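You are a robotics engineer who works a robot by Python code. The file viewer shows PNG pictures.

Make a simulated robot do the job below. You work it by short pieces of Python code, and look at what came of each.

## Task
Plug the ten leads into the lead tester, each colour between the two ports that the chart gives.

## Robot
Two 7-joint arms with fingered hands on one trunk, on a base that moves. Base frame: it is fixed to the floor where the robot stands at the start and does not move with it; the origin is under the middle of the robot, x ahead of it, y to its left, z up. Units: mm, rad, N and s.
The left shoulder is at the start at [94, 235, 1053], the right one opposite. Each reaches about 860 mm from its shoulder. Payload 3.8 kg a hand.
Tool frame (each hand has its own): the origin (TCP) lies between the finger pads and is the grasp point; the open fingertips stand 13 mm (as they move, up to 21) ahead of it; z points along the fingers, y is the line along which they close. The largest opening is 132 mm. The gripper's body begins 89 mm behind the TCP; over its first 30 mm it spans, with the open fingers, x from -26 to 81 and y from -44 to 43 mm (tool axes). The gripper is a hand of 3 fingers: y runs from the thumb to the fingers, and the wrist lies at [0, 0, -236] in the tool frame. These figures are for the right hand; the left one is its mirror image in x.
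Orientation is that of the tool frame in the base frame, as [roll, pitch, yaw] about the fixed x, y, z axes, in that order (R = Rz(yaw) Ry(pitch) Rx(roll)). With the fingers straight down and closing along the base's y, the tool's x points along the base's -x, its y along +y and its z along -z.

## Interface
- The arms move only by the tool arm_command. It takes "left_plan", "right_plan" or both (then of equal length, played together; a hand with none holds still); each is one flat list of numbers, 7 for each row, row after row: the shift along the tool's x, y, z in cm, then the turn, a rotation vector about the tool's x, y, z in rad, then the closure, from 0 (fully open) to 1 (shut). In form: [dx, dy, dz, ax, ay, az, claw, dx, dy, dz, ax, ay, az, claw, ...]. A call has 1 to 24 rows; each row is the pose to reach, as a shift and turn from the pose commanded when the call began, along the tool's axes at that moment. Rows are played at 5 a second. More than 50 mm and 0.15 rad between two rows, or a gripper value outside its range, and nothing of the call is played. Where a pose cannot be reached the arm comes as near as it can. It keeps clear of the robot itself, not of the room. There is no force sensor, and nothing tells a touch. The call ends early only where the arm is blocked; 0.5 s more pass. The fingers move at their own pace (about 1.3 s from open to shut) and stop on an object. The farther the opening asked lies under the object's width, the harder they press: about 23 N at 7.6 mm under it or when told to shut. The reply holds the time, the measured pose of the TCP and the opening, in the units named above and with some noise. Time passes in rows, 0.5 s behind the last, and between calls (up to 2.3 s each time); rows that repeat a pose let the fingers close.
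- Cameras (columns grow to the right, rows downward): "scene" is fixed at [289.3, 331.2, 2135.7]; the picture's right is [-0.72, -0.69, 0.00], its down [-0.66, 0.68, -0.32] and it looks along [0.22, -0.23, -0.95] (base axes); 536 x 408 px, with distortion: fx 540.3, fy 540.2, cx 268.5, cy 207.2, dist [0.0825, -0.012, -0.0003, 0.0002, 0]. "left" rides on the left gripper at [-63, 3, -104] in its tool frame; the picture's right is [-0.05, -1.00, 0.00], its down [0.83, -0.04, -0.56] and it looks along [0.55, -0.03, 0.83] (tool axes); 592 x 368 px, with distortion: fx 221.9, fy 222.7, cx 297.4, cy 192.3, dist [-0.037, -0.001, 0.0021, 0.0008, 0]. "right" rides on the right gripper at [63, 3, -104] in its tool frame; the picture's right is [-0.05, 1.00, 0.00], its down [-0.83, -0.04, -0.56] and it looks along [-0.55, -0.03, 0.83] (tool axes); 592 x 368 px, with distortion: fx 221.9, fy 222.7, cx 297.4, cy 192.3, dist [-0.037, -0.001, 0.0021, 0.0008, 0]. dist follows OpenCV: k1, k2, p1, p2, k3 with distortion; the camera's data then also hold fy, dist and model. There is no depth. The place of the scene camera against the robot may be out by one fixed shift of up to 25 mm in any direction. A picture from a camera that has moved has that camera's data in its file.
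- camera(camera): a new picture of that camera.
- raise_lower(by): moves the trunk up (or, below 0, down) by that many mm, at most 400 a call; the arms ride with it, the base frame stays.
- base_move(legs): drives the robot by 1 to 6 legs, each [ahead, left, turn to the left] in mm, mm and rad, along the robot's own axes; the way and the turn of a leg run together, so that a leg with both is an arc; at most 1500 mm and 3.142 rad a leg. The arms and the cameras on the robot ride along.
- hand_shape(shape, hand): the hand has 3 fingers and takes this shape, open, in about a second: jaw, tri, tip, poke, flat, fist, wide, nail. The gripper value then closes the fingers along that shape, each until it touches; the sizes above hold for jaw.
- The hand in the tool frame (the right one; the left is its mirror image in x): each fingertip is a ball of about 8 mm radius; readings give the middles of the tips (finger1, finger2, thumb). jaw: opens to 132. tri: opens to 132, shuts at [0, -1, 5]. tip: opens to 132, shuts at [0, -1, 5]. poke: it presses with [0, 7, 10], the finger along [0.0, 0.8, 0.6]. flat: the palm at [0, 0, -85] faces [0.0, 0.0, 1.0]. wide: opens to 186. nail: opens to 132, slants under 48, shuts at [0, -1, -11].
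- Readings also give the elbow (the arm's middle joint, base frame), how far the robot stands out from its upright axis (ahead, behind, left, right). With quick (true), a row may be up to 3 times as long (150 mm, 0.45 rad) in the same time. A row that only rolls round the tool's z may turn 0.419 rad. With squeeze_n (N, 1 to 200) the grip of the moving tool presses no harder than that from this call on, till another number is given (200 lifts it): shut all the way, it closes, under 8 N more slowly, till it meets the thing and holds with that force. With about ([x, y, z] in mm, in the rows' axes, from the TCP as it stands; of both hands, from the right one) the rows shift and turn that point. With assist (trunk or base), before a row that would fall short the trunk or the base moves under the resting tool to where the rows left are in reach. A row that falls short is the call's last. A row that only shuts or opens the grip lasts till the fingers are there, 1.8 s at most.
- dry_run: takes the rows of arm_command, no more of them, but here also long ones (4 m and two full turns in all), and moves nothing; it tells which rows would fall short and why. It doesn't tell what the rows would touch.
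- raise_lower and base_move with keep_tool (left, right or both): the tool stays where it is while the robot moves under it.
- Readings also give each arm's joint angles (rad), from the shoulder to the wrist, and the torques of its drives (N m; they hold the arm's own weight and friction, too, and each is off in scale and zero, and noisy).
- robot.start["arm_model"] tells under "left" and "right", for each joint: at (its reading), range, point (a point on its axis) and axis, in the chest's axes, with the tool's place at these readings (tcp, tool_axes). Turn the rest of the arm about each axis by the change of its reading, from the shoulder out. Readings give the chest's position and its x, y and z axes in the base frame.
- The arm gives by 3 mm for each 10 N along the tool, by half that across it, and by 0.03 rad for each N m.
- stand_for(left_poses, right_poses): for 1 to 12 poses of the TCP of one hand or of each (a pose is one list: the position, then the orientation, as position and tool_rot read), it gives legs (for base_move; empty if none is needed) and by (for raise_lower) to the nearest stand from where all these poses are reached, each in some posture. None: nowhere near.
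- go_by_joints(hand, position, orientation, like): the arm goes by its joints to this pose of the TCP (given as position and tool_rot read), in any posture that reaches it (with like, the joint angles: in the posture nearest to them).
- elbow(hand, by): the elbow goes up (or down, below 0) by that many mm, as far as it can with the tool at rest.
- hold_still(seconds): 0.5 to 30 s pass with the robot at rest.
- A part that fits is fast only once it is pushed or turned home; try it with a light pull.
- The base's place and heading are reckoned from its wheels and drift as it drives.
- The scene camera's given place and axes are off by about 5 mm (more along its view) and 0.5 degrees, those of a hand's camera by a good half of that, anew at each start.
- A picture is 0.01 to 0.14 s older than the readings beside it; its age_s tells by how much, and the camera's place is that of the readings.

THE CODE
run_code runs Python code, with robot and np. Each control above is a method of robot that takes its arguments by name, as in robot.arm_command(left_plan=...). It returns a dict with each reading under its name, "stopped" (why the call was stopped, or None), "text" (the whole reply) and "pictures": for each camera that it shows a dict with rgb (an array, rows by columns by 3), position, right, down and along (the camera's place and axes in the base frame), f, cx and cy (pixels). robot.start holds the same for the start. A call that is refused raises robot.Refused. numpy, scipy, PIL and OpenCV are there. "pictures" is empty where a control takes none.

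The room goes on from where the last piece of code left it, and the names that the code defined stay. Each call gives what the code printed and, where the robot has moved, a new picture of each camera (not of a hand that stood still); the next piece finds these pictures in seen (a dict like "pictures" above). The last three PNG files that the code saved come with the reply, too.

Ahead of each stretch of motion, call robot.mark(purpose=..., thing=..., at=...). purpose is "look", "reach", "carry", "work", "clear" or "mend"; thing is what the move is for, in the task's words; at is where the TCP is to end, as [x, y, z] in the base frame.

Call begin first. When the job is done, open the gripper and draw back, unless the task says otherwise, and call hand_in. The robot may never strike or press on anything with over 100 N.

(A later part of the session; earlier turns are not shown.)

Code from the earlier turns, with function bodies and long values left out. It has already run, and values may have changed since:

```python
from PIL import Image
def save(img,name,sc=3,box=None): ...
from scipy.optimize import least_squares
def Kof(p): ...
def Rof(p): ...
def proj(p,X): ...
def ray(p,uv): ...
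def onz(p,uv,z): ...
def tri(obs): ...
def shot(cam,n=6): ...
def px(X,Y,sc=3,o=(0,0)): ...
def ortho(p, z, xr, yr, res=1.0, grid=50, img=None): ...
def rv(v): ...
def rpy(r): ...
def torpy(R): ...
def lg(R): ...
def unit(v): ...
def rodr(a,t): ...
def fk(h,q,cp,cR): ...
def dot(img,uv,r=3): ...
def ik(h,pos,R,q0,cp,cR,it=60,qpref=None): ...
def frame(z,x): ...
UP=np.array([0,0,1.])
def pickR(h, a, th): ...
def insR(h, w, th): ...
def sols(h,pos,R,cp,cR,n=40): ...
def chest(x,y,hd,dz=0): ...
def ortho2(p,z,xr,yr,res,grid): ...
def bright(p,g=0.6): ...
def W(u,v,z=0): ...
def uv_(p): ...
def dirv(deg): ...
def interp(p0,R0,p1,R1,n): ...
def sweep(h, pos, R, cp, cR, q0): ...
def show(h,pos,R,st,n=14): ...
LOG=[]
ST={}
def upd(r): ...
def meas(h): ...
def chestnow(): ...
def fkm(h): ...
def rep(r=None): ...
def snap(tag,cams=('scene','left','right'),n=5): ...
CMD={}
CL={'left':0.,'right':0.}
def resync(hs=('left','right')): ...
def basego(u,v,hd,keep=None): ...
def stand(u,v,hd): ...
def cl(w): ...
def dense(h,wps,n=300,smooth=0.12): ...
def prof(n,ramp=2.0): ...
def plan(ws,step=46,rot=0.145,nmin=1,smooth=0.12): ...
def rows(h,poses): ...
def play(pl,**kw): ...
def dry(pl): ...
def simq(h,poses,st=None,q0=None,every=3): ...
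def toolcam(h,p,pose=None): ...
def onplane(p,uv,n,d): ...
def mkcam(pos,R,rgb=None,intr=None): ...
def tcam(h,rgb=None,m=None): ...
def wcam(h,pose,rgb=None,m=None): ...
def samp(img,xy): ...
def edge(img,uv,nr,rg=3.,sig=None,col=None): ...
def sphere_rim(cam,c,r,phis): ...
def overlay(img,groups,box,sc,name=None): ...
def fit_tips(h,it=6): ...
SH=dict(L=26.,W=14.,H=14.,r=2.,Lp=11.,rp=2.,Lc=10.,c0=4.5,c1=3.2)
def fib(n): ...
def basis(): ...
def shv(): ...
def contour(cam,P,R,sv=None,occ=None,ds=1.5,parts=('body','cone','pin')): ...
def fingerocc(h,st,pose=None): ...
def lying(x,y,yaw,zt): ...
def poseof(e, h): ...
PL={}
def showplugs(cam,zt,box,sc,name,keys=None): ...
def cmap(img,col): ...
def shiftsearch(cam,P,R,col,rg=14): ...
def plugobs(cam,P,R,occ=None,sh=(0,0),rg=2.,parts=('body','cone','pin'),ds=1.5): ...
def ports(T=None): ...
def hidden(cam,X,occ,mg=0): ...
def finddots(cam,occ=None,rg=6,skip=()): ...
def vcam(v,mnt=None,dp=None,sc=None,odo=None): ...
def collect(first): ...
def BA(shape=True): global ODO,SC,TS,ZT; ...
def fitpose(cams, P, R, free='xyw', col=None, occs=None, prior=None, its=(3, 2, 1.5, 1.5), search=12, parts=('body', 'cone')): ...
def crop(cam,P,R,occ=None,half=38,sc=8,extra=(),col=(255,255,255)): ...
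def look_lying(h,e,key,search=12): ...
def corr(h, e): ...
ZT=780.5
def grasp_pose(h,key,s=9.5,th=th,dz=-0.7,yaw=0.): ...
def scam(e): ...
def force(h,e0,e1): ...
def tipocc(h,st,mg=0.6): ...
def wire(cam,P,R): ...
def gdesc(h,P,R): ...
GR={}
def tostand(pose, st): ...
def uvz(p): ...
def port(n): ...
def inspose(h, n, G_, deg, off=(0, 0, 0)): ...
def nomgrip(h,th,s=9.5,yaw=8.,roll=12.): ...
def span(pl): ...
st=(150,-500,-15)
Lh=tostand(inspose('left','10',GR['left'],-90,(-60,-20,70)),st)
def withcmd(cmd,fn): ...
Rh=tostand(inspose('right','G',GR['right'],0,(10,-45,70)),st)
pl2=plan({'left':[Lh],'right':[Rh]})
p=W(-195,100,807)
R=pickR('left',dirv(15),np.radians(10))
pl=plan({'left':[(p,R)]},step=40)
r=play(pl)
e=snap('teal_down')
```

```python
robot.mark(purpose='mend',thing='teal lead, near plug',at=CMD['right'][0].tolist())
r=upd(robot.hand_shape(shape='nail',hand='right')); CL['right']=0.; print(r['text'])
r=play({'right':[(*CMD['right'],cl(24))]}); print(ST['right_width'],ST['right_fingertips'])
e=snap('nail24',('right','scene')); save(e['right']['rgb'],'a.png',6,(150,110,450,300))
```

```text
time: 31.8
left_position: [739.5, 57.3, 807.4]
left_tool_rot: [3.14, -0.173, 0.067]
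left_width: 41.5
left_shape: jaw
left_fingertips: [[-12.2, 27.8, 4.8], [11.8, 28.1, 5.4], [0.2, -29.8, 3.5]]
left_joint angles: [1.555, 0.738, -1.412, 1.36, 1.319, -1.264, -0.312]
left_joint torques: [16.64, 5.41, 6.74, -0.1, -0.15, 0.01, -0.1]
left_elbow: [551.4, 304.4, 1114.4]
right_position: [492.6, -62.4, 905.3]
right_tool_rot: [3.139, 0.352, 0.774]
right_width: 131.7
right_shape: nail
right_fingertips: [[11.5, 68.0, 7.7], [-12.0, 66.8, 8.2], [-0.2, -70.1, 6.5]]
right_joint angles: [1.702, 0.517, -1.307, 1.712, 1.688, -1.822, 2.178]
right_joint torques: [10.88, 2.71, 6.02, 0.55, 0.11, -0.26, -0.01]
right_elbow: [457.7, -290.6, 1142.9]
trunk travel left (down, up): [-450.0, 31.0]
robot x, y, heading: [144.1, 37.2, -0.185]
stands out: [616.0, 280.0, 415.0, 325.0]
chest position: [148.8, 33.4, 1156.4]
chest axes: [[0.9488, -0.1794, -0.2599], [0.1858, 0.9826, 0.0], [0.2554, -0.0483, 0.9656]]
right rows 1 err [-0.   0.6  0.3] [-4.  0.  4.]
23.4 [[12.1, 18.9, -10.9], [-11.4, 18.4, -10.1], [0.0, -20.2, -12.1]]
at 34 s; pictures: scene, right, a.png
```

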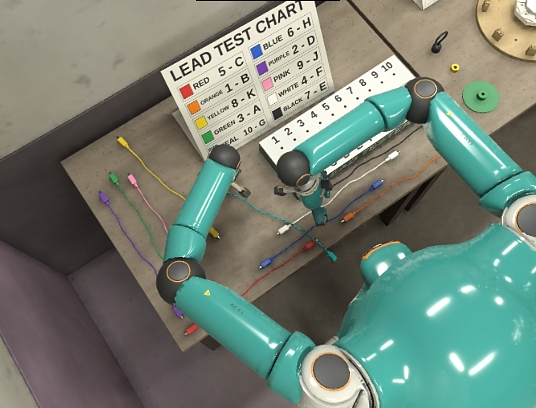

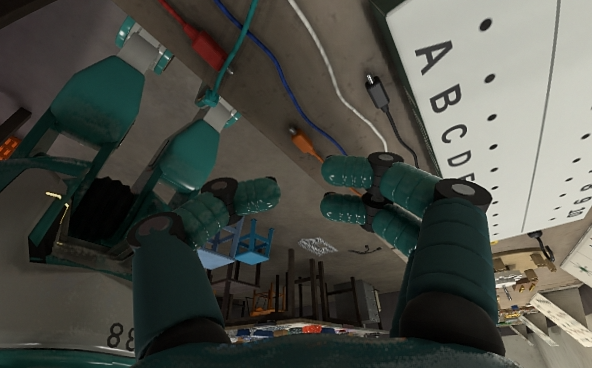

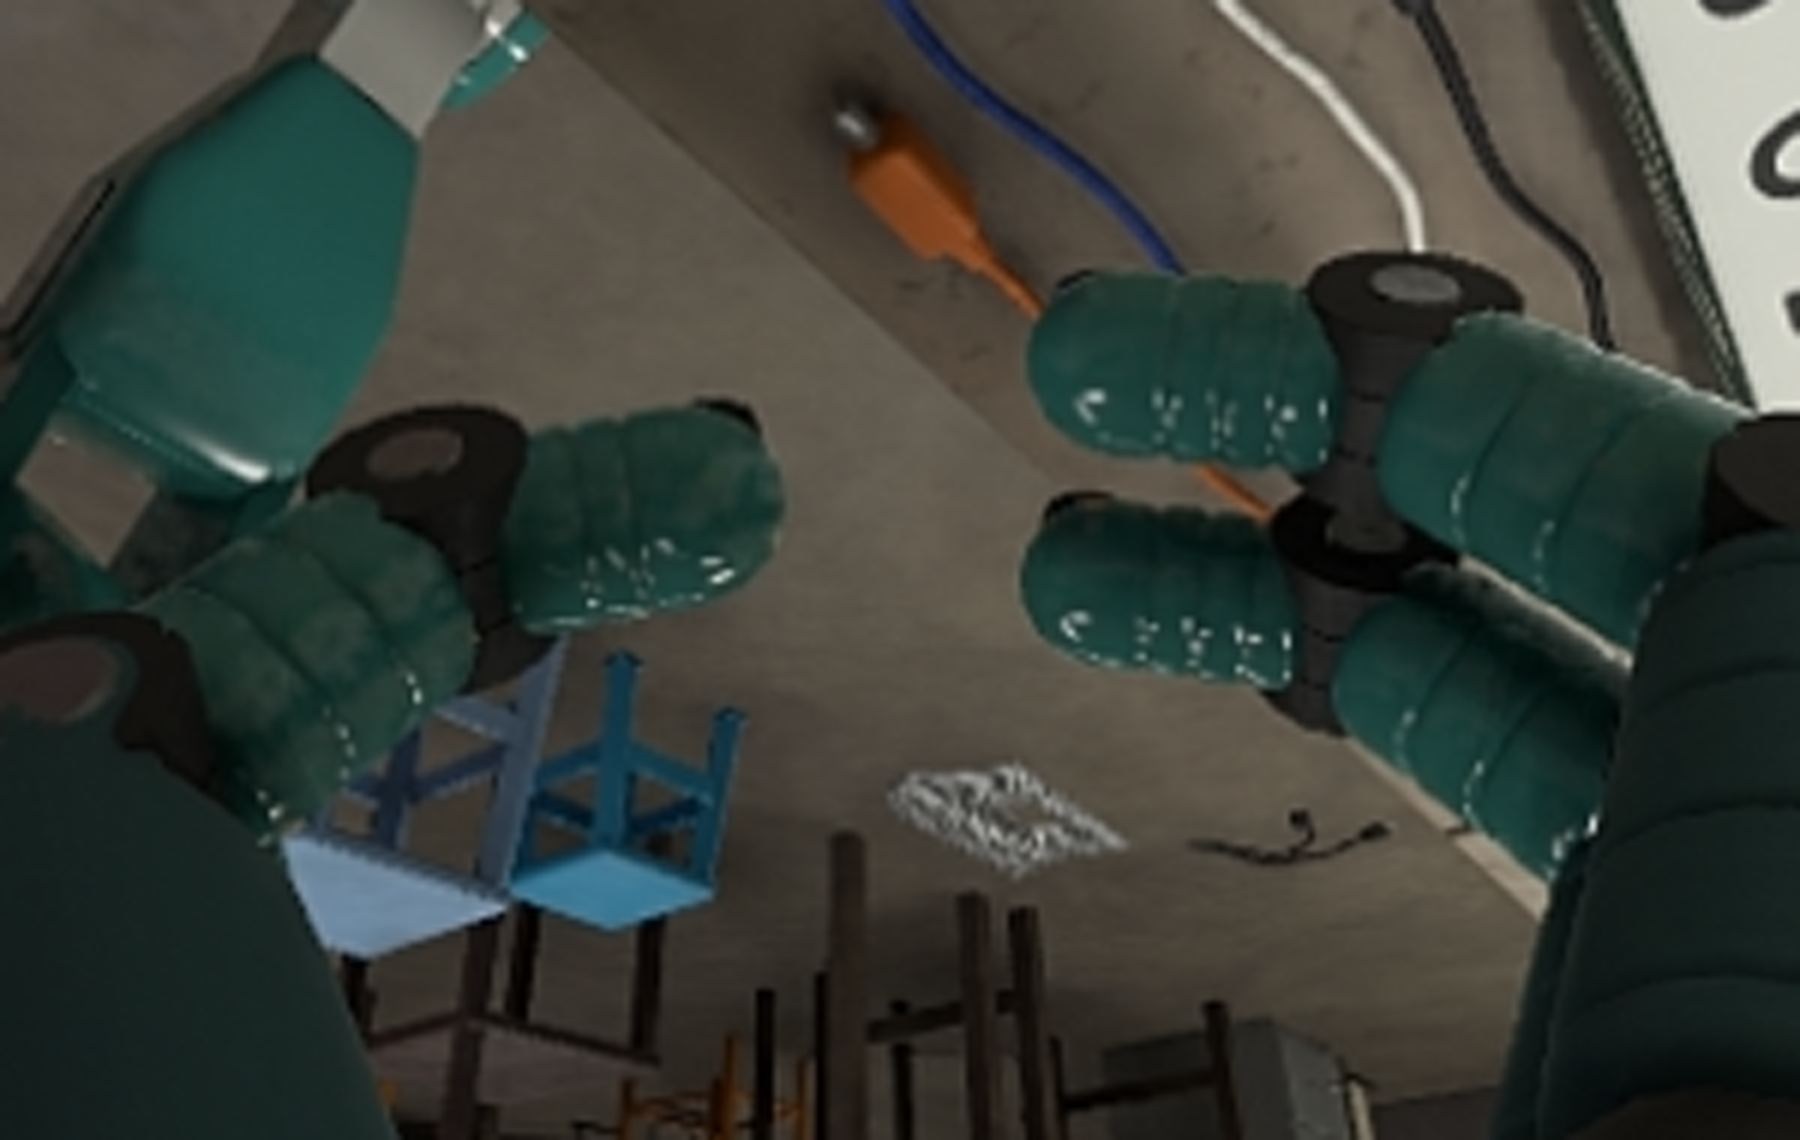

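```python
es=[e for e in LOG if e['tag'] in('teal_pre_L','teal_at_L','teal_down')]; er=[e for e in LOG if e['tag']=='teal_at_R']
ims=[]; items=[]
for h,e,k in [('left',es[0],'yel_n'),('left',es[1],'yel_n'),('left',es[2],'yel_n'),('right',er[0],'pink_n'),('right',er[0],'green_n'),('right',er[0],'white_l'),('right',LOG[4],'pink_n'),('right',LOG[4],'green_n')]:
    cam=wcam(h,poseof(e,h),e[h]['rgb']); P,R,inf=fitpose([cam],*lying(*PL[k],ZT),col=k.split('_')[0],search=20); items.append([cam,P,R]); print(k,uvz(P),inf)
for it in range(4):
    obs=[plugobs(c,P,R,None,(0,0),2.,('body','cone'),1.) for c,P,R in items]
    def f(x):
        sv=shv(); sv[[0,1,2,3,7,8]]=x[:6]; o=[]
        for i,((c,P,R),ob) in enumerate(zip(items,obs)):
            y=x[6+3*i:9+3*i]; o.append(((proj(c,(ob[0]@sv)@(rv([0,0,y[2]/30])@R).T+np.r_[P[:2]+y[:2],ZT+sv[2]/2])-ob[1])*ob[2]).sum(1)*ob[3])
        return np.concatenate(o)
    s=least_squares(f,np.r_[shv()[[0,1,2,3,7,8]],np.zeros(3*len(items))],loss='cauchy',f_scale=.4); print(s.x[:6],np.sqrt(np.mean(s.fun**2)))
    SH.update(zip(['L','W','H','r','c0','c1'],s.x[:6]))
    for i,m in enumerate(items):
        y=s.x[6+3*i:9+3*i]; m[1]=np.r_[m[1][:2]+y[:2],ZT+SH['H']/2]; m[2]=rv([0,0,y[2]/30])@m[2]
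Image.fromarray(np.hstack([crop(c,P,R,half=60,sc=7,extra=[(wire(c,P,R),(255,0,0))]) for c,P,R in (items[0],items[2])])).save('a.png')
Image.fromarray(np.hstack([crop(c,P,R,half=40,sc=10,extra=[(wire(c,P,R),(255,0,0))]) for c,P,R in (items[3],items[5])])).save('b.png')
```

```text
yel_n [-269.95   -2.61  787.5 ] {'rms': 0.86, 'n': 180, 'sd': array([0.06, 0.09, 0.14])}
yel_n [-271.12   -2.62  787.5 ] {'rms': 0.62, 'n': 215, 'sd': array([0.04, 0.09, 0.16])}
yel_n [-270.24   -2.24  787.5 ] {'rms': 0.8, 'n': 251, 'sd': array([0.06, 0.06, 0.1 ])}
pink_n [-376.93 -116.94  787.5 ] {'rms': 0.68, 'n': 118, 'sd': array([0.12, 0.17, 0.24])}
green_n [-414.11  -84.83  787.5 ] {'rms': 0.63, 'n': 128, 'sd': array([0.08, 0.15, 0.27])}
white_l [-130.52  -88.19  787.5 ] {'rms': 0.77, 'n': 127, 'sd': array([0.14, 0.13, 0.25])}
pink_n [-378.77 -117.18  787.5 ] {'rms': 0.83, 'n': 96, 'sd': array([0.15, 0.21, 0.3 ])}
green_n [-414.86  -84.53  787.5 ] {'rms': 0.69, 'n': 123, 'sd': array([0.11, 0.15, 0.26])}
[27.43 13.49 14.2   3.11  4.21  2.47] 0.43634789231285254
[27.7  13.78 13.79  3.08  4.2   2.39] 0.383988772864644
[27.7  13.77 13.77  3.07  4.25  2.34] 0.3526919517130995
[27.7  13.76 13.78  3.07  4.22  2.35] 0.3583511331523524
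at 34 s; pictures: a.png, b.png
```

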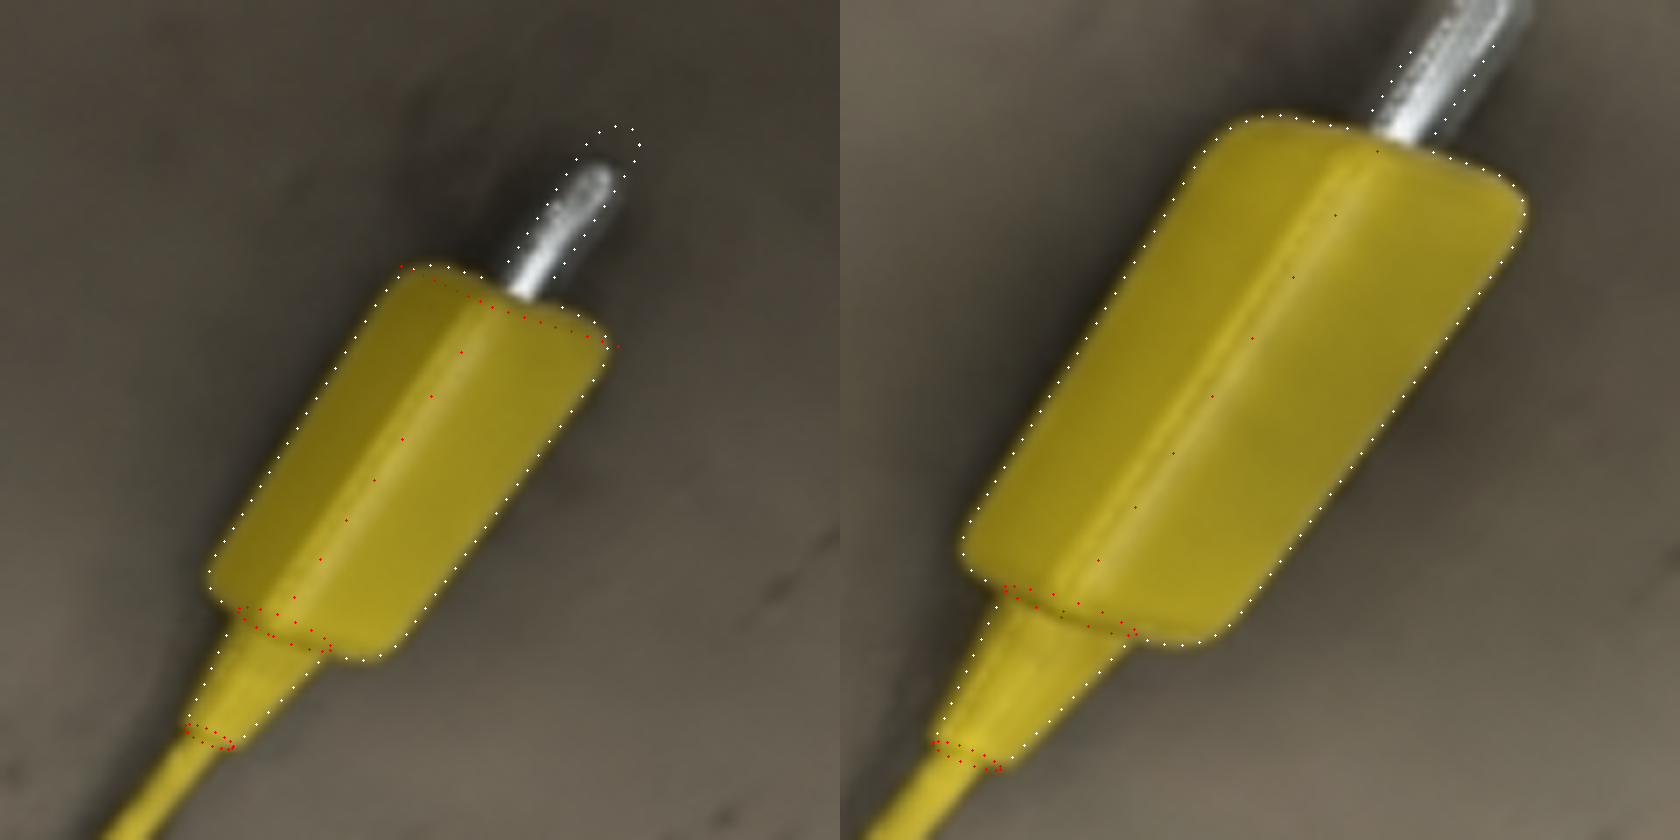

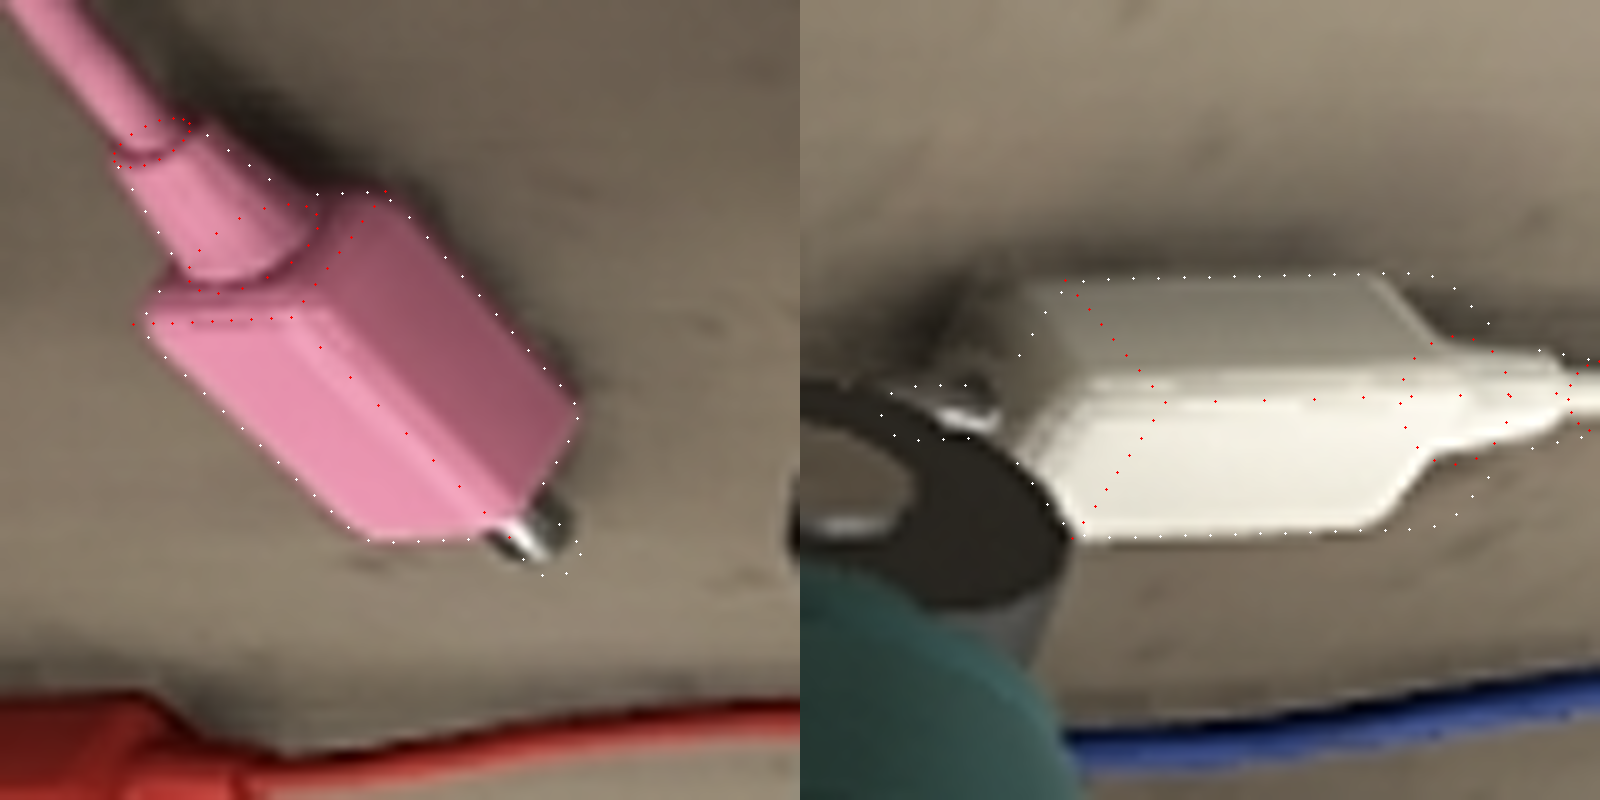

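```python
SH.update(L=27.8,W=13.8,H=13.8,r=3.05,Lp=9.8,rp=2.2,Lc=10.3,c0=4.2,c1=2.45)
e=[x for x in LOG if x['tag']=='teal_down'][0]; cam=wcam('left',poseof(e,'left'),e['left']['rgb'])
b=onz(cam,px(775,690,8,(200,100)),793)[0]; c=onz(cam,px(720,520,8,(200,100)),794)[0]; a=unit((b-c)*[1,1,0]); PL['teal_f']=np.r_[(b+5*a)[:2],np.arctan2(a[1],a[0])]
im=look_lying('left',e,'teal_f')
p,R=grasp_pose('left','teal_f',s=4.5,th=np.radians(3),dz=-1.2); dp,dR=corr('left',e); print(dp,lg(dR)*1000)
robot.mark(purpose='mend',thing='teal lead, far plug',at=p.tolist())
r=play(plan({'left':[(p+dp*.6,rv(lg(dR)*.6)@R,cl(24))]},nmin=4)); rep(r)
e1=snap('teal_at_L2',('left',)); print(poseof(e1,'left')[0]-p,'F',force('left',e,e1),ST['left_fingertips']); im2=look_lying('left',e1,'teal_f')
print(grasp_pose('left','teal_f',s=4.5,th=np.radians(3))[0]-poseof(e1,'left')[0])
Image.fromarray(np.hstack([im,im2])).save('a.png')
```

```text
teal_f [-202.61  119.32] 28.1 {'rms': 0.62, 'n': 124, 'sd': array([0.12, 0.09, 0.14])} in tool [17.58 -2.98 22.97]
[0.65 0.54 0.02] [2.1  0.04 4.67]
left rows 4 err [-1.2  0.8  1.1] [-0.  2. -3.]
stopped: None t 35.8
left uvz [-195.2  103.8  795.3] w 23.4 q [ 1.54  0.65 -1.36  1.14  1.43 -1.33 -0.25] elb [-378. -125. 1101.]
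right uvz [ -30.7 -120.1  905.3] w 22.6 q [ 1.7   0.52 -1.31  1.71  1.69 -1.82  2.18] elb [ 200. -111. 1143.]
base uv [ -63. -481.] hd 0.2 chest [148.8, 33.5, 1156.4] out [634.0, 280.0, 390.0, 325.0]
[-1.13  0.61  0.32] F [ 0.42 -0.88 -0.66] [[-11.1, 15.3, 2.5], [11.8, 15.3, 3.6], [-0.6, -13.4, 0.8]]
teal_f [-201.41  120.3 ] 26.7 {'rms': 0.6, 'n': 82, 'sd': array([0.12, 0.1 , 0.13])} in tool [17.55  1.95  8.04]
[ 1.73 -1.57  0.18]
at 36 s; pictures: scene, left, a.png
```

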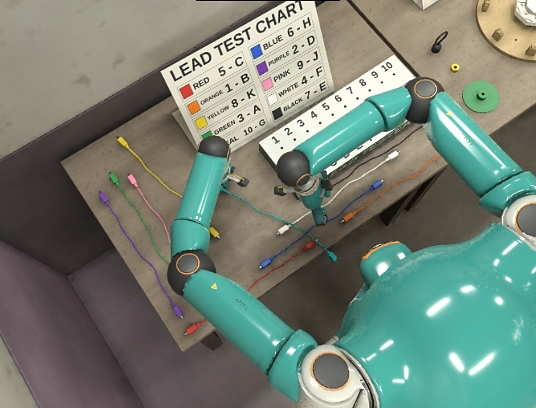

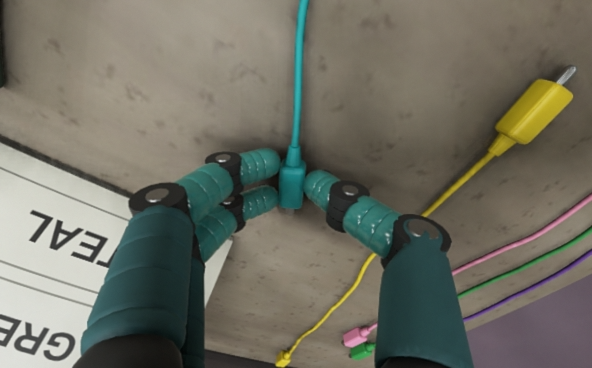

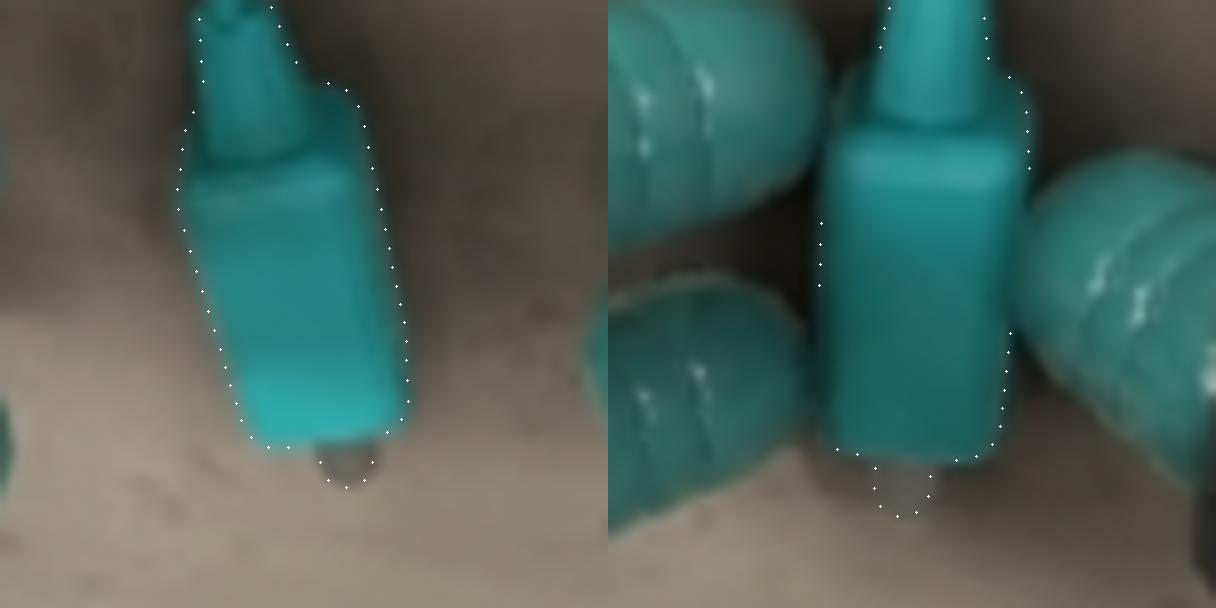

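```python
p,R=CMD['left']; R2=R@rv([np.radians(-4.0),0,0]); print((R2@[0,-14,0])[2])
P_=(p+[0.3,-0.3,-4.6],R2)
r=play({'left':[(p+[0,0,-2.5],R@rv([np.radians(-2.5),0,0]),cl(24)),(*P_,cl(24)),(*P_,cl(24)),(*P_,1.0)]},squeeze_n=15); rep(r)
e2=snap('teal_grip_L2',('left',)); print('F',force('left',e,e2),ST['left_fingertips'],poseof(e2,'left')[0])
save(e2['left']['rgb'],'a.png',10,(220,125,380,225))
```

```text
-0.9583280448107364
left rows 4 err [-0.7  2.   4.7] [ 7.  3. -6.]
stopped: None t 37.8
left uvz [-196.3  104.4  794.3] w 13.7 q [ 1.52  0.7  -1.37  1.2   1.45 -1.26 -0.25] elb [-396. -132. 1105.]
right uvz [ -30.7 -120.6  905.3] w 22.6 q [ 1.7   0.52 -1.31  1.71  1.69 -1.82  2.18] elb [ 200. -111. 1143.]
base uv [ -63. -481.] hd 0.2 chest [147.6, 34.5, 1157.1] out [629.0, 280.0, 405.0, 325.0]
F [-1.35  1.88  7.68] [[-11.9, 10.0, 3.4], [11.7, 8.0, 4.8], [0.5, -17.3, 3.0]] [744.32  57.92 794.52]
at 38 s; pictures: scene, left, a.png
```

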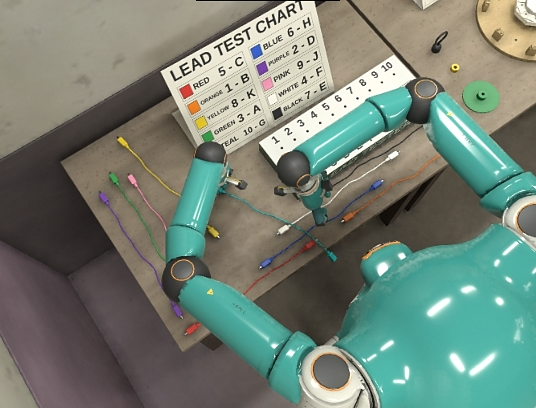

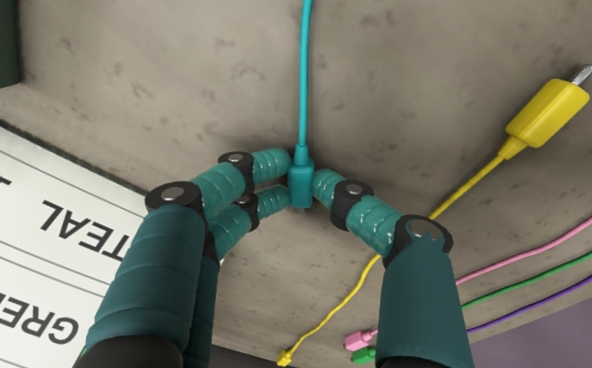

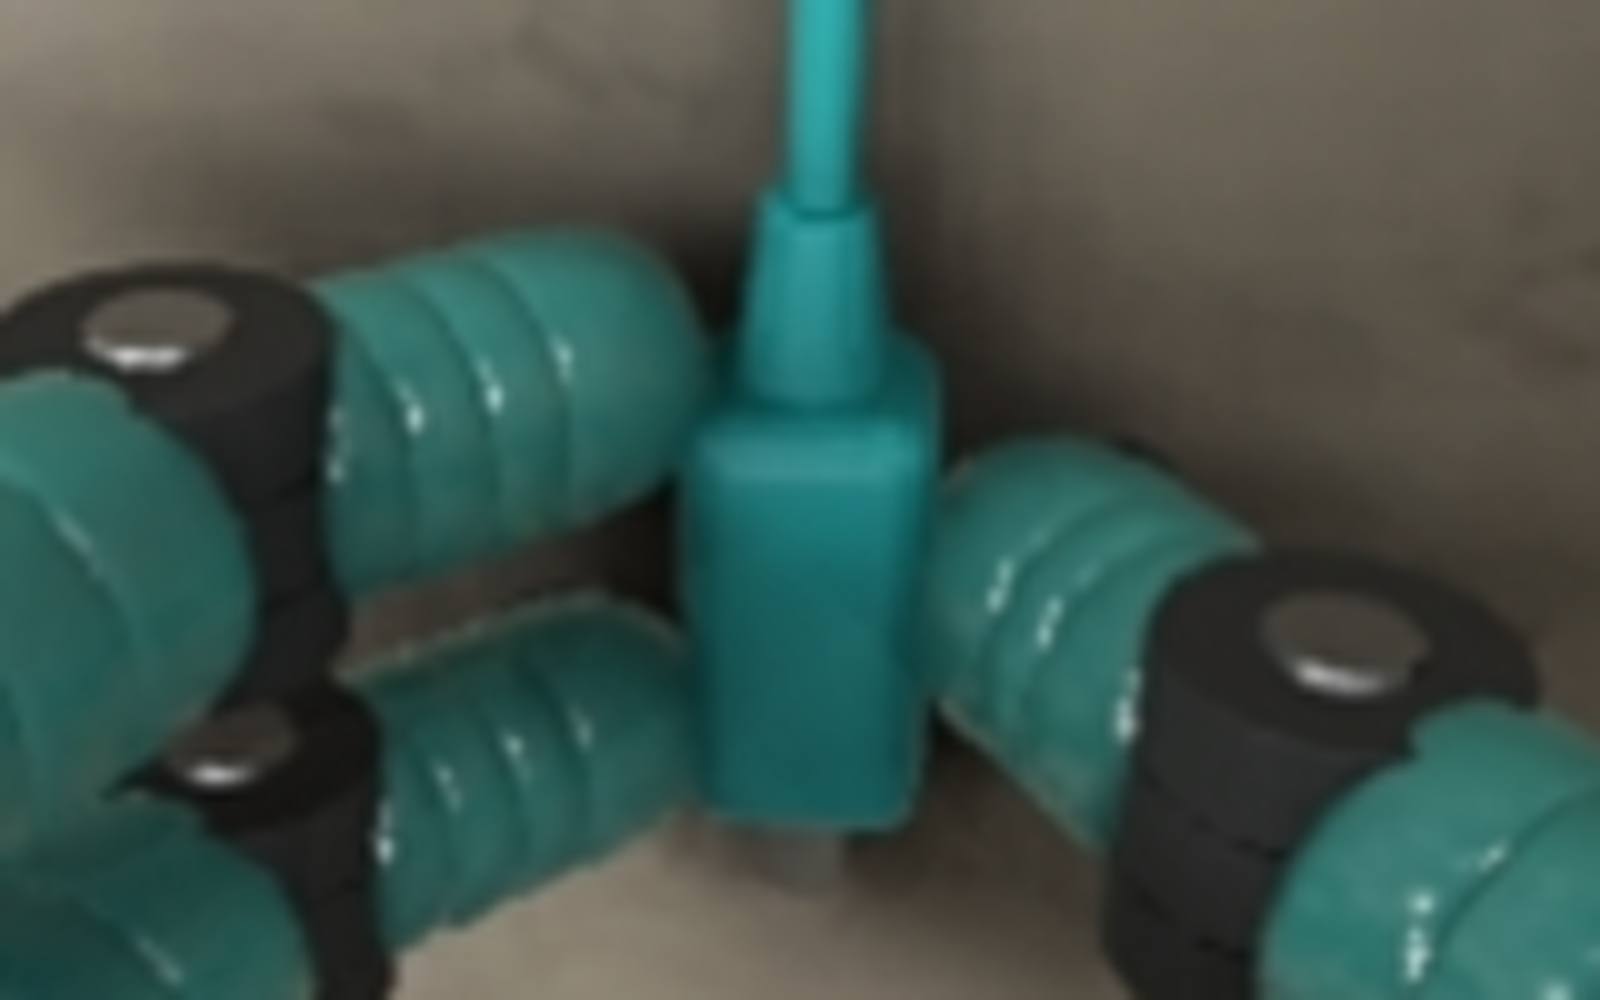

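```python
def gdesc(h,P,R,st=None):
    sx=1 if h=='right' else -1; a=R[:,0]; T=np.array((st or ST)[h+'_fingertips'])
    return 'tilt %.1f yaw %.1f roll %.1f | f1 %s f2 %s th %s | tip %s'%(np.degrees(np.arcsin(a[2])),np.degrees(np.arcsin(-a[1])),np.degrees(np.arcsin(R[1,2])),*[(R.T@(t-P)).round(1) for t in T],(P+SH['Lp']*a).round(1))
def flatnom(h,st,th=3.,s=5.):
    sx=1 if h=='right' else -1; th=np.radians(th); T=np.array(st[h+'_fingertips'])
    a=np.array([-sx*np.cos(th),0,np.sin(th)]); u=np.array([-sx*np.sin(th),0,-np.cos(th)]); R=np.c_[a,np.cross(u,a),u]
    c=(T[:2].mean(0)+T[2])/2+[0,.5,0]; return c+a*(12+s),R
def inhand(h,e,P,R,col,prior=(3,2,3,8,5,6),sc=11):
    cam=tcam(h,e[h]['rgb']); occ=[(c,r-1.5) for c,r in tipocc(h,e['st'])]
    P1,R1,inf=fitpose([cam],P,R,free='all',occs=[occ],prior=np.array(prior,float),its=(5,3,2,1.5,1.5)); print(h,gdesc(h,P1,R1,e['st']),inf)
    return P1,R1,crop(cam,P1,R1,occ,half=42,sc=sc,extra=[(wire(cam,P1,R1),(255,0,0))])
P,R,im=inhand('left',e2,*flatnom('left',e2['st']),'teal'); GR['left']=(P,R); Image.fromarray(im).save('a.png')
e=[x for x in LOG if x['tag']=='nail24'][0]
X,er_=tri([(scam(LOG[-1] if 'scene' in LOG[-1] else e),px(985,935,8,(210,140))),(wcam('right',poseof(e,'right')),px(515,785,8,(150,0)))]); print(uvz(X),er_)
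```

```text
left tilt -0.9 yaw 1.3 roll 1.5 | f1 [-26.4 -12.8  -3.2] f2 [ -2.8 -11.4  -5. ] th [-13.4  14.2  -3.7] | tip [23.9 -3.5 -0.7] {'rms': 0.6, 'n': 112, 'sd': array([0.53, 0.1 , 1.05, 0.56, 1.68, 0.14])}
[ -56.41 -216.76  751.55] [array([-0.2,  0.2]), array([0.5, 0.5])]
at 38 s; pictures: a.png
```

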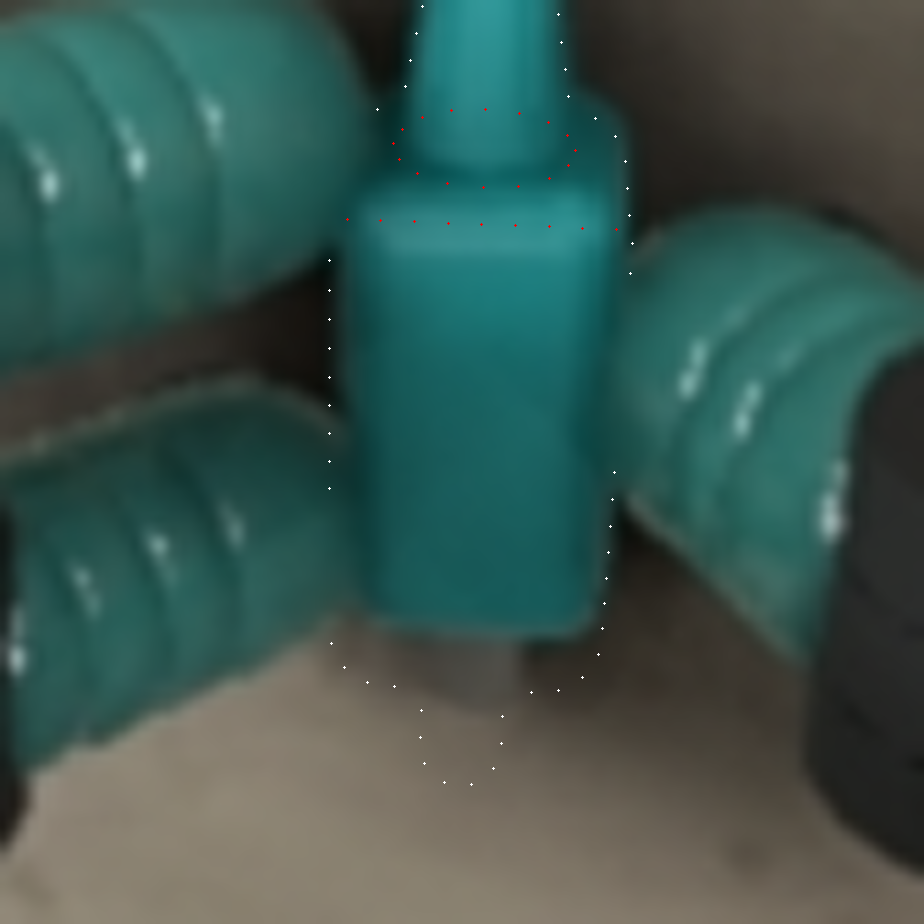

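```python
def vR(h,deg,gam):
    # steep hand: points along dirv(deg), gam off the vertical, camera on its lower side
    w=dirv(deg); g=np.radians(gam); z=np.sin(g)*w-np.cos(g)*UP; c=-np.cos(g)*w-np.sin(g)*UP
    return frame(z,c if h=='right' else -c)
robot.mark(purpose='mend',thing='teal lead, near plug',at=W(60,-70,890).tolist())
r=upd(robot.hand_shape(shape='jaw',hand='right')); CL['right']=0.
pL,RL=CMD['left']
pl=plan({'right':[(W(50,-125,925),pickR('right',dirv(320),np.radians(8)),cl(80)),(W(110,-100,915),vR('right',35,30),cl(40))]},rot=0.149)
pl2=plan({'left':[(pL+[0,0,30],RL),(W(-175,75,860),pickR('left',dirv(22),np.radians(10)))]},nmin=8)
n=len(pl['right']); print(n); pl['left']=[(pL,RL,1.0)]*(n-len(pl2['left']))+pl2['left']
dry(pl); simq('right',pl['right'],every=4)
```

```text
22
dry 22 rows: right hand would fall short: row 20 (row 20: joint 4, 6 at its end (1 is at the shoulder); short by 7.0 mm and 0.14 rad; another posture of the arm reaches the last pose; with assist the robot looks for a place from which the rows are in reach)
left fingertips at the last pose, as now bent (base frame): [[701.0, 31.0, 855.0], [724.0, 37.0, 858.0], [707.0, 60.0, 858.0]]
right fingertips at the last pose, as now bent (base frame): [[450.0, -142.0, 903.0], [469.0, -134.0, 915.0], [517.0, -269.0, 910.0]]
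   right 0 [ 1.7   0.52 -1.31  1.72  1.68 -1.82  2.15] 0.000 [ 202. -111. 1143.]
   right 4 [ 1.69  0.63 -1.3   1.94  1.58 -1.8   1.7 ] 0.000 [ 237. -115. 1152.]
   right 8 [ 1.66  0.8  -1.27  2.16  1.49 -1.73  1.17] 0.000 [ 290. -129. 1161.]
   right 12 [ 1.61  0.99 -1.26  2.34  1.36 -1.61  0.61] 0.000 [ 345. -156. 1169.]
   right 16 [ 1.53  1.22 -1.29  2.51  1.11 -1.4   0.06] 0.000 [ 403. -202. 1177.]
   right 20 [ 0.57  0.62 -0.13  2.51  0.84 -1.94 -1.21] 0.000 [ 346. -315.  907.]
   right 21 [ 0.56  0.63 -0.12  2.5   0.86 -1.92 -1.24] 0.000 [ 350. -318.  907.]
at 39 s; pictures: scene, right
```

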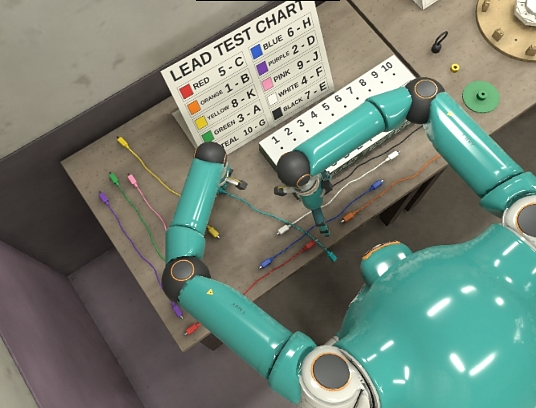

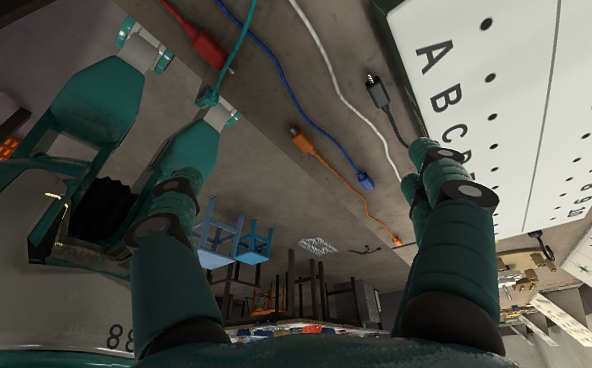

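```python
pl=plan({'right':[(W(30,-70,925),pickR('right',dirv(320),np.radians(8)),cl(80)),(W(70,15,910),vR('right',35,30),cl(40))]},rot=0.149)
n=len(pl['right']); pl['left']=[(pL,RL,1.0)]*(n-len(pl2['left']))+pl2['left']
ok=dry(pl); simq('right',pl['right'],every=4)
if ok:
    r=play(pl); rep(r); e=snap('teal_lift1'); print(ST['left_fingertips'])
    save(e['left']['rgb'],'a.png',10,(220,125,380,225))
```

```text
dry 22 rows: every row is in reach
   right 0 [ 1.7   0.52 -1.31  1.72  1.68 -1.82  2.14] 0.000 [ 201. -110. 1143.]
   right 4 [ 1.7   0.61 -1.3   1.84  1.57 -1.8   1.63] 0.000 [ 228. -113. 1153.]
   right 8 [ 1.68  0.76 -1.28  1.98  1.48 -1.71  1.04] 0.000 [ 273. -124. 1163.]
   right 12 [ 1.65  0.9  -1.27  2.08  1.36 -1.58  0.45] 0.000 [ 319. -142. 1168.]
   right 16 [ 1.59  1.06 -1.3   2.16  1.16 -1.34 -0.13] 0.000 [ 365. -169. 1170.]
   right 20 [ 1.52  1.21 -1.33  2.12  1.13 -1.   -0.76] 0.000 [ 403. -202. 1171.]
   right 21 [ 1.52  1.22 -1.33  2.11  1.14 -0.98 -0.8 ] 0.000 [ 405. -204. 1172.]
right rows 22 err [-0.1 -1.5 -0.3] [-2.  2.  6.]
left rows 22 err [-0.8  1.   0.1] [-3.  3. -5.]
stopped: None t 43.6
left uvz [-175.8   74.   860.1] w 12.6 q [ 1.64  0.77 -1.39  1.51  1.36 -1.38 -0.08] elb [-403. -130. 1146.]
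right uvz [ 71.5  15.2 909.7] w 39.2 q [ 1.58  1.23 -1.4   2.12  1.15 -0.95 -0.78] elb [ 404. -201. 1181.]
base uv [ -63. -481.] hd 0.2 chest [148.4, 34.4, 1154.4] out [592.0, 280.0, 414.0, 535.0]
[[-11.9, 10.0, 3.4], [11.7, 8.0, 4.8], [0.6, -16.7, 4.0]]
at 44 s; pictures: scene, right, left, a.png
```

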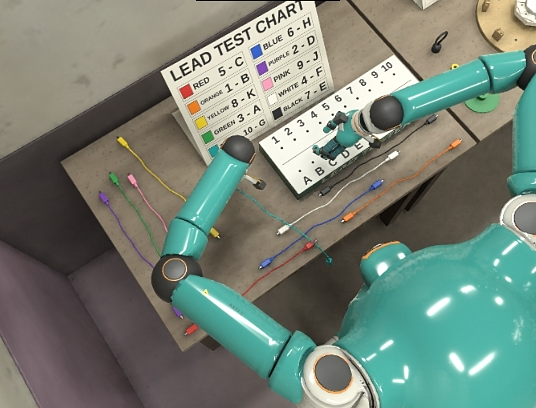

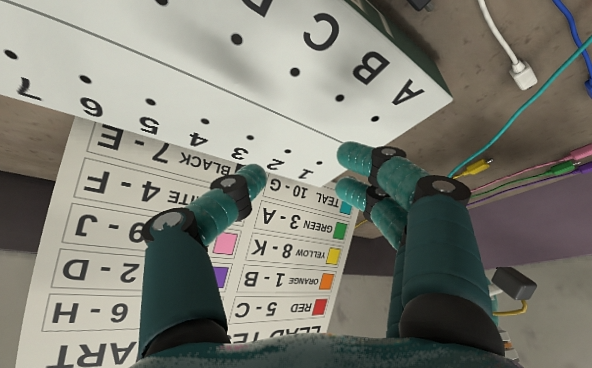

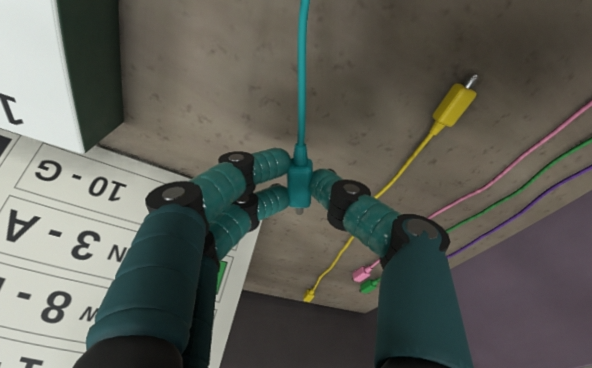

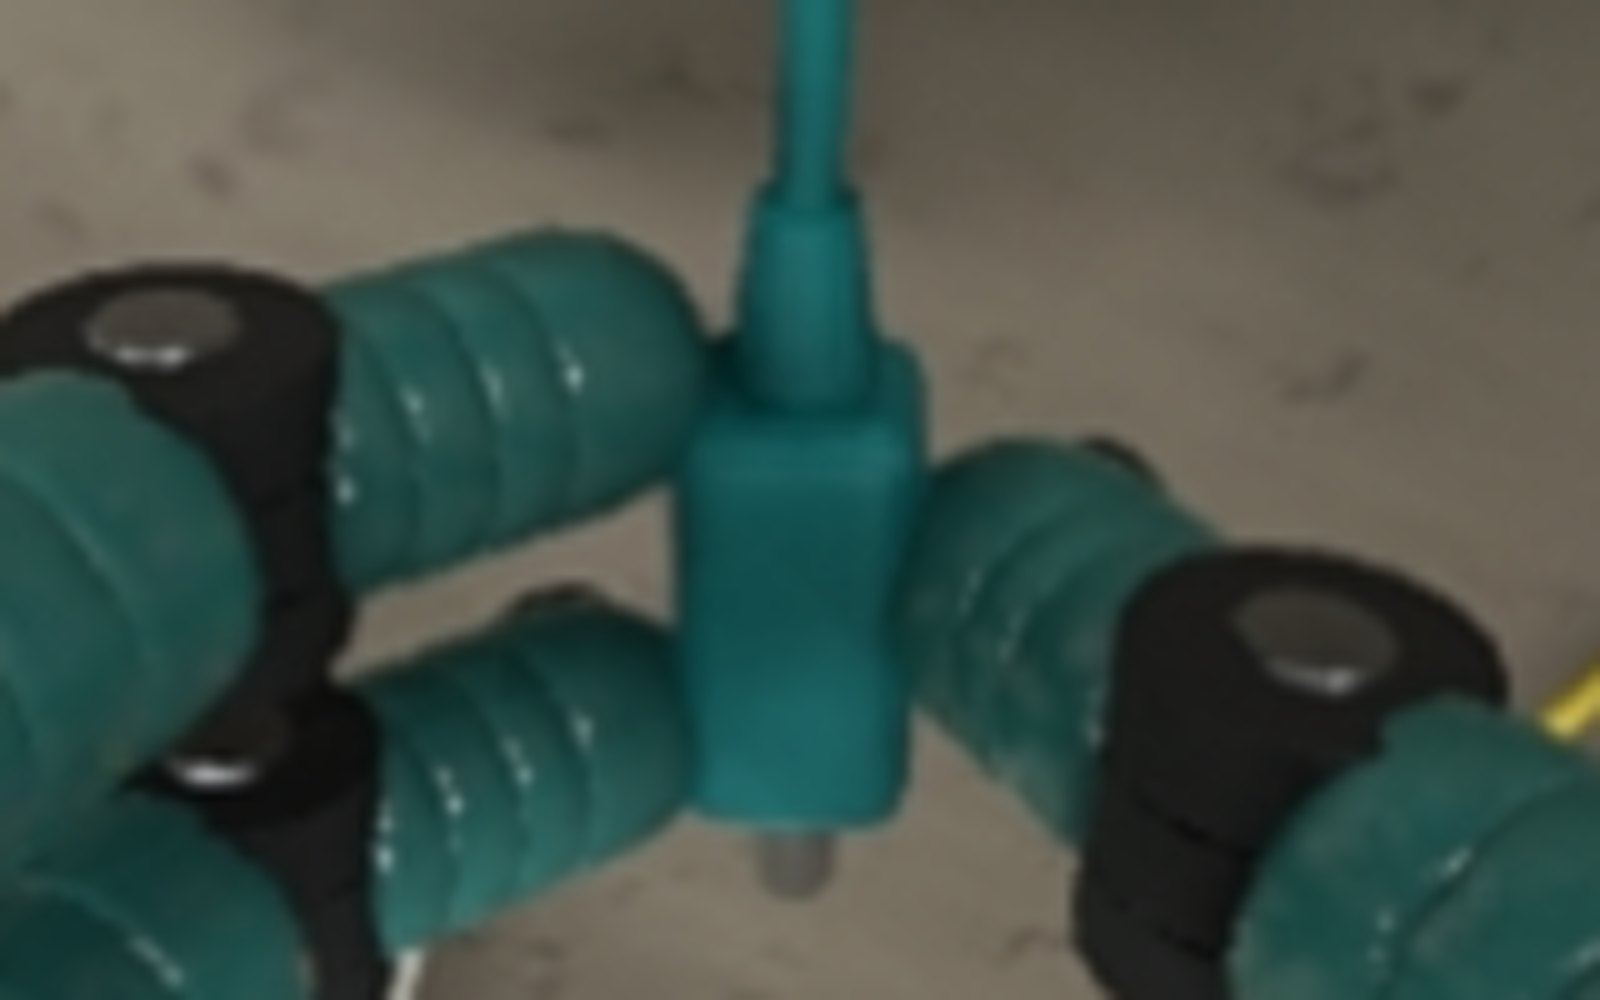

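```python
e=LOG[-1]; P,R=flatnom('left',e['st']); P,R,im=inhand('left',e,P+[-2,0,1],R,'teal'); GR['left']=(P,R); Image.fromarray(im).save('a.png')
Rend=insR('left',dirv(-60),np.radians(8)); R0_=CMD['left'][1]; w=lg(Rend@R0_.T); print(np.degrees(np.linalg.norm(w)))
pl=plan({'left':[(W(-135,-20,915),rv(.25*w)@R0_),(W(-95,-85,1000),rv(.55*w)@R0_),(W(-85,-55,1075),rv(.8*w)@R0_),(W(-80,35,1120),Rend)]},step=28,rot=.12)
ok=dry(pl); simq('left',pl['left'])
```

```text
left tilt 2.1 yaw 2.2 roll 2.3 | f1 [-29.2 -12.3   3.7] f2 [ -5.5 -11.2   3.2] th [-15.6  13.9   2.5] | tip [26.4 -3.9  8. ] {'rms': 0.54, 'n': 97, 'sd': array([0.42, 0.08, 0.64, 0.67, 1.18, 0.16])}
125.77528511536637
dry 21 rows: every row is in reach
   left 0 [ 1.64  0.78 -1.38  1.52  1.37 -1.38 -0.05] 0.000 [-408. -129. 1145.]
   left 3 [ 1.57  0.92 -1.25  1.75  1.51 -1.32  0.2 ] 0.000 [-452. -149. 1146.]
   left 6 [ 1.48  1.06 -1.11  1.97  1.62 -1.17  0.47] 0.000 [-494. -176. 1145.]
   left 9 [ 1.39  1.17 -1.    2.15  1.68 -0.96  0.74] 0.000 [-528. -206. 1144.]
   left 12 [ 1.29  1.26 -0.9   2.25  1.69 -0.72  0.99] 0.000 [-551. -232. 1143.]
   left 15 [ 1.23  1.3  -0.84  2.26  1.59 -0.49  1.29] 0.000 [-561. -245. 1139.]
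   left 18 [ 1.18  1.19 -0.78  2.16  1.27 -0.36  1.74] 0.000 [-547. -232. 1111.]
   left 20 [ 1.14  1.13 -0.72  2.12  1.15 -0.37  1.87] 0.000 [-538. -226. 1093.]
at 44 s; pictures: scene, a.png
```

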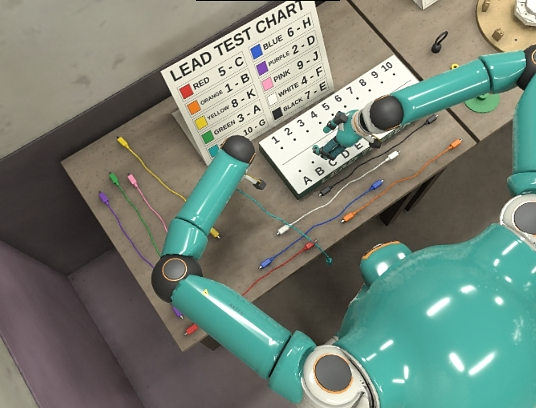

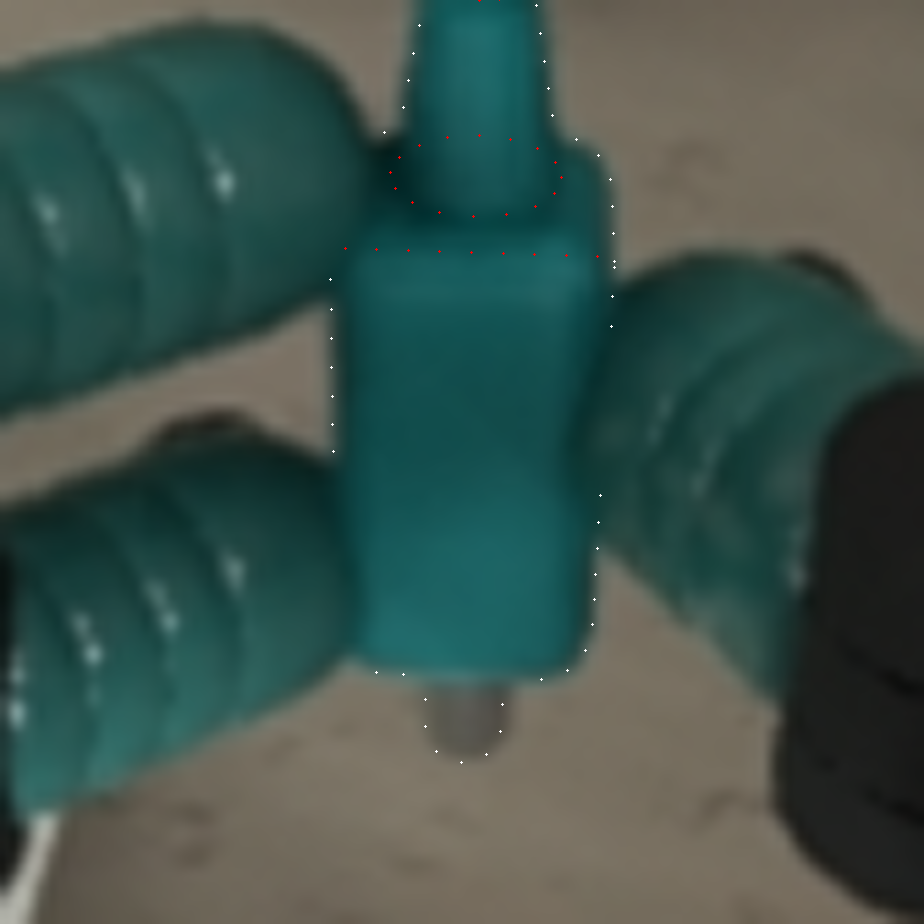

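```python
robot.mark(purpose='carry',thing='teal lead',at=pl['left'][-1][0].tolist())
r=play(pl); rep(r); e=snap('teal_hang'); print(ST['left_fingertips'])
save(e['scene']['rgb'],'a.png',6,(220,90,420,280))
```

```text
left rows 21 err [-0.3  0.5  0.6] [-3.  5. -1.]
stopped: None t 48.2
left uvz [ -80.5   34.6 1120.6] w 11.8 q [ 1.15  1.14 -0.72  2.12  1.16 -0.37  1.88] elb [-536. -226. 1093.]
right uvz [ 72.   14.3 910.6] w 39.1 q [ 1.58  1.23 -1.4   2.12  1.15 -0.95 -0.78] elb [ 405. -204. 1183.]
base uv [ -63. -481.] hd 0.2 chest [148.4, 33.5, 1154.4] out [550.0, 280.0, 549.0, 535.0]
[[-11.9, 10.0, 3.4], [11.7, 8.0, 4.8], [0.3, -16.4, 2.7]]
at 48 s; pictures: scene, left, a.png
```

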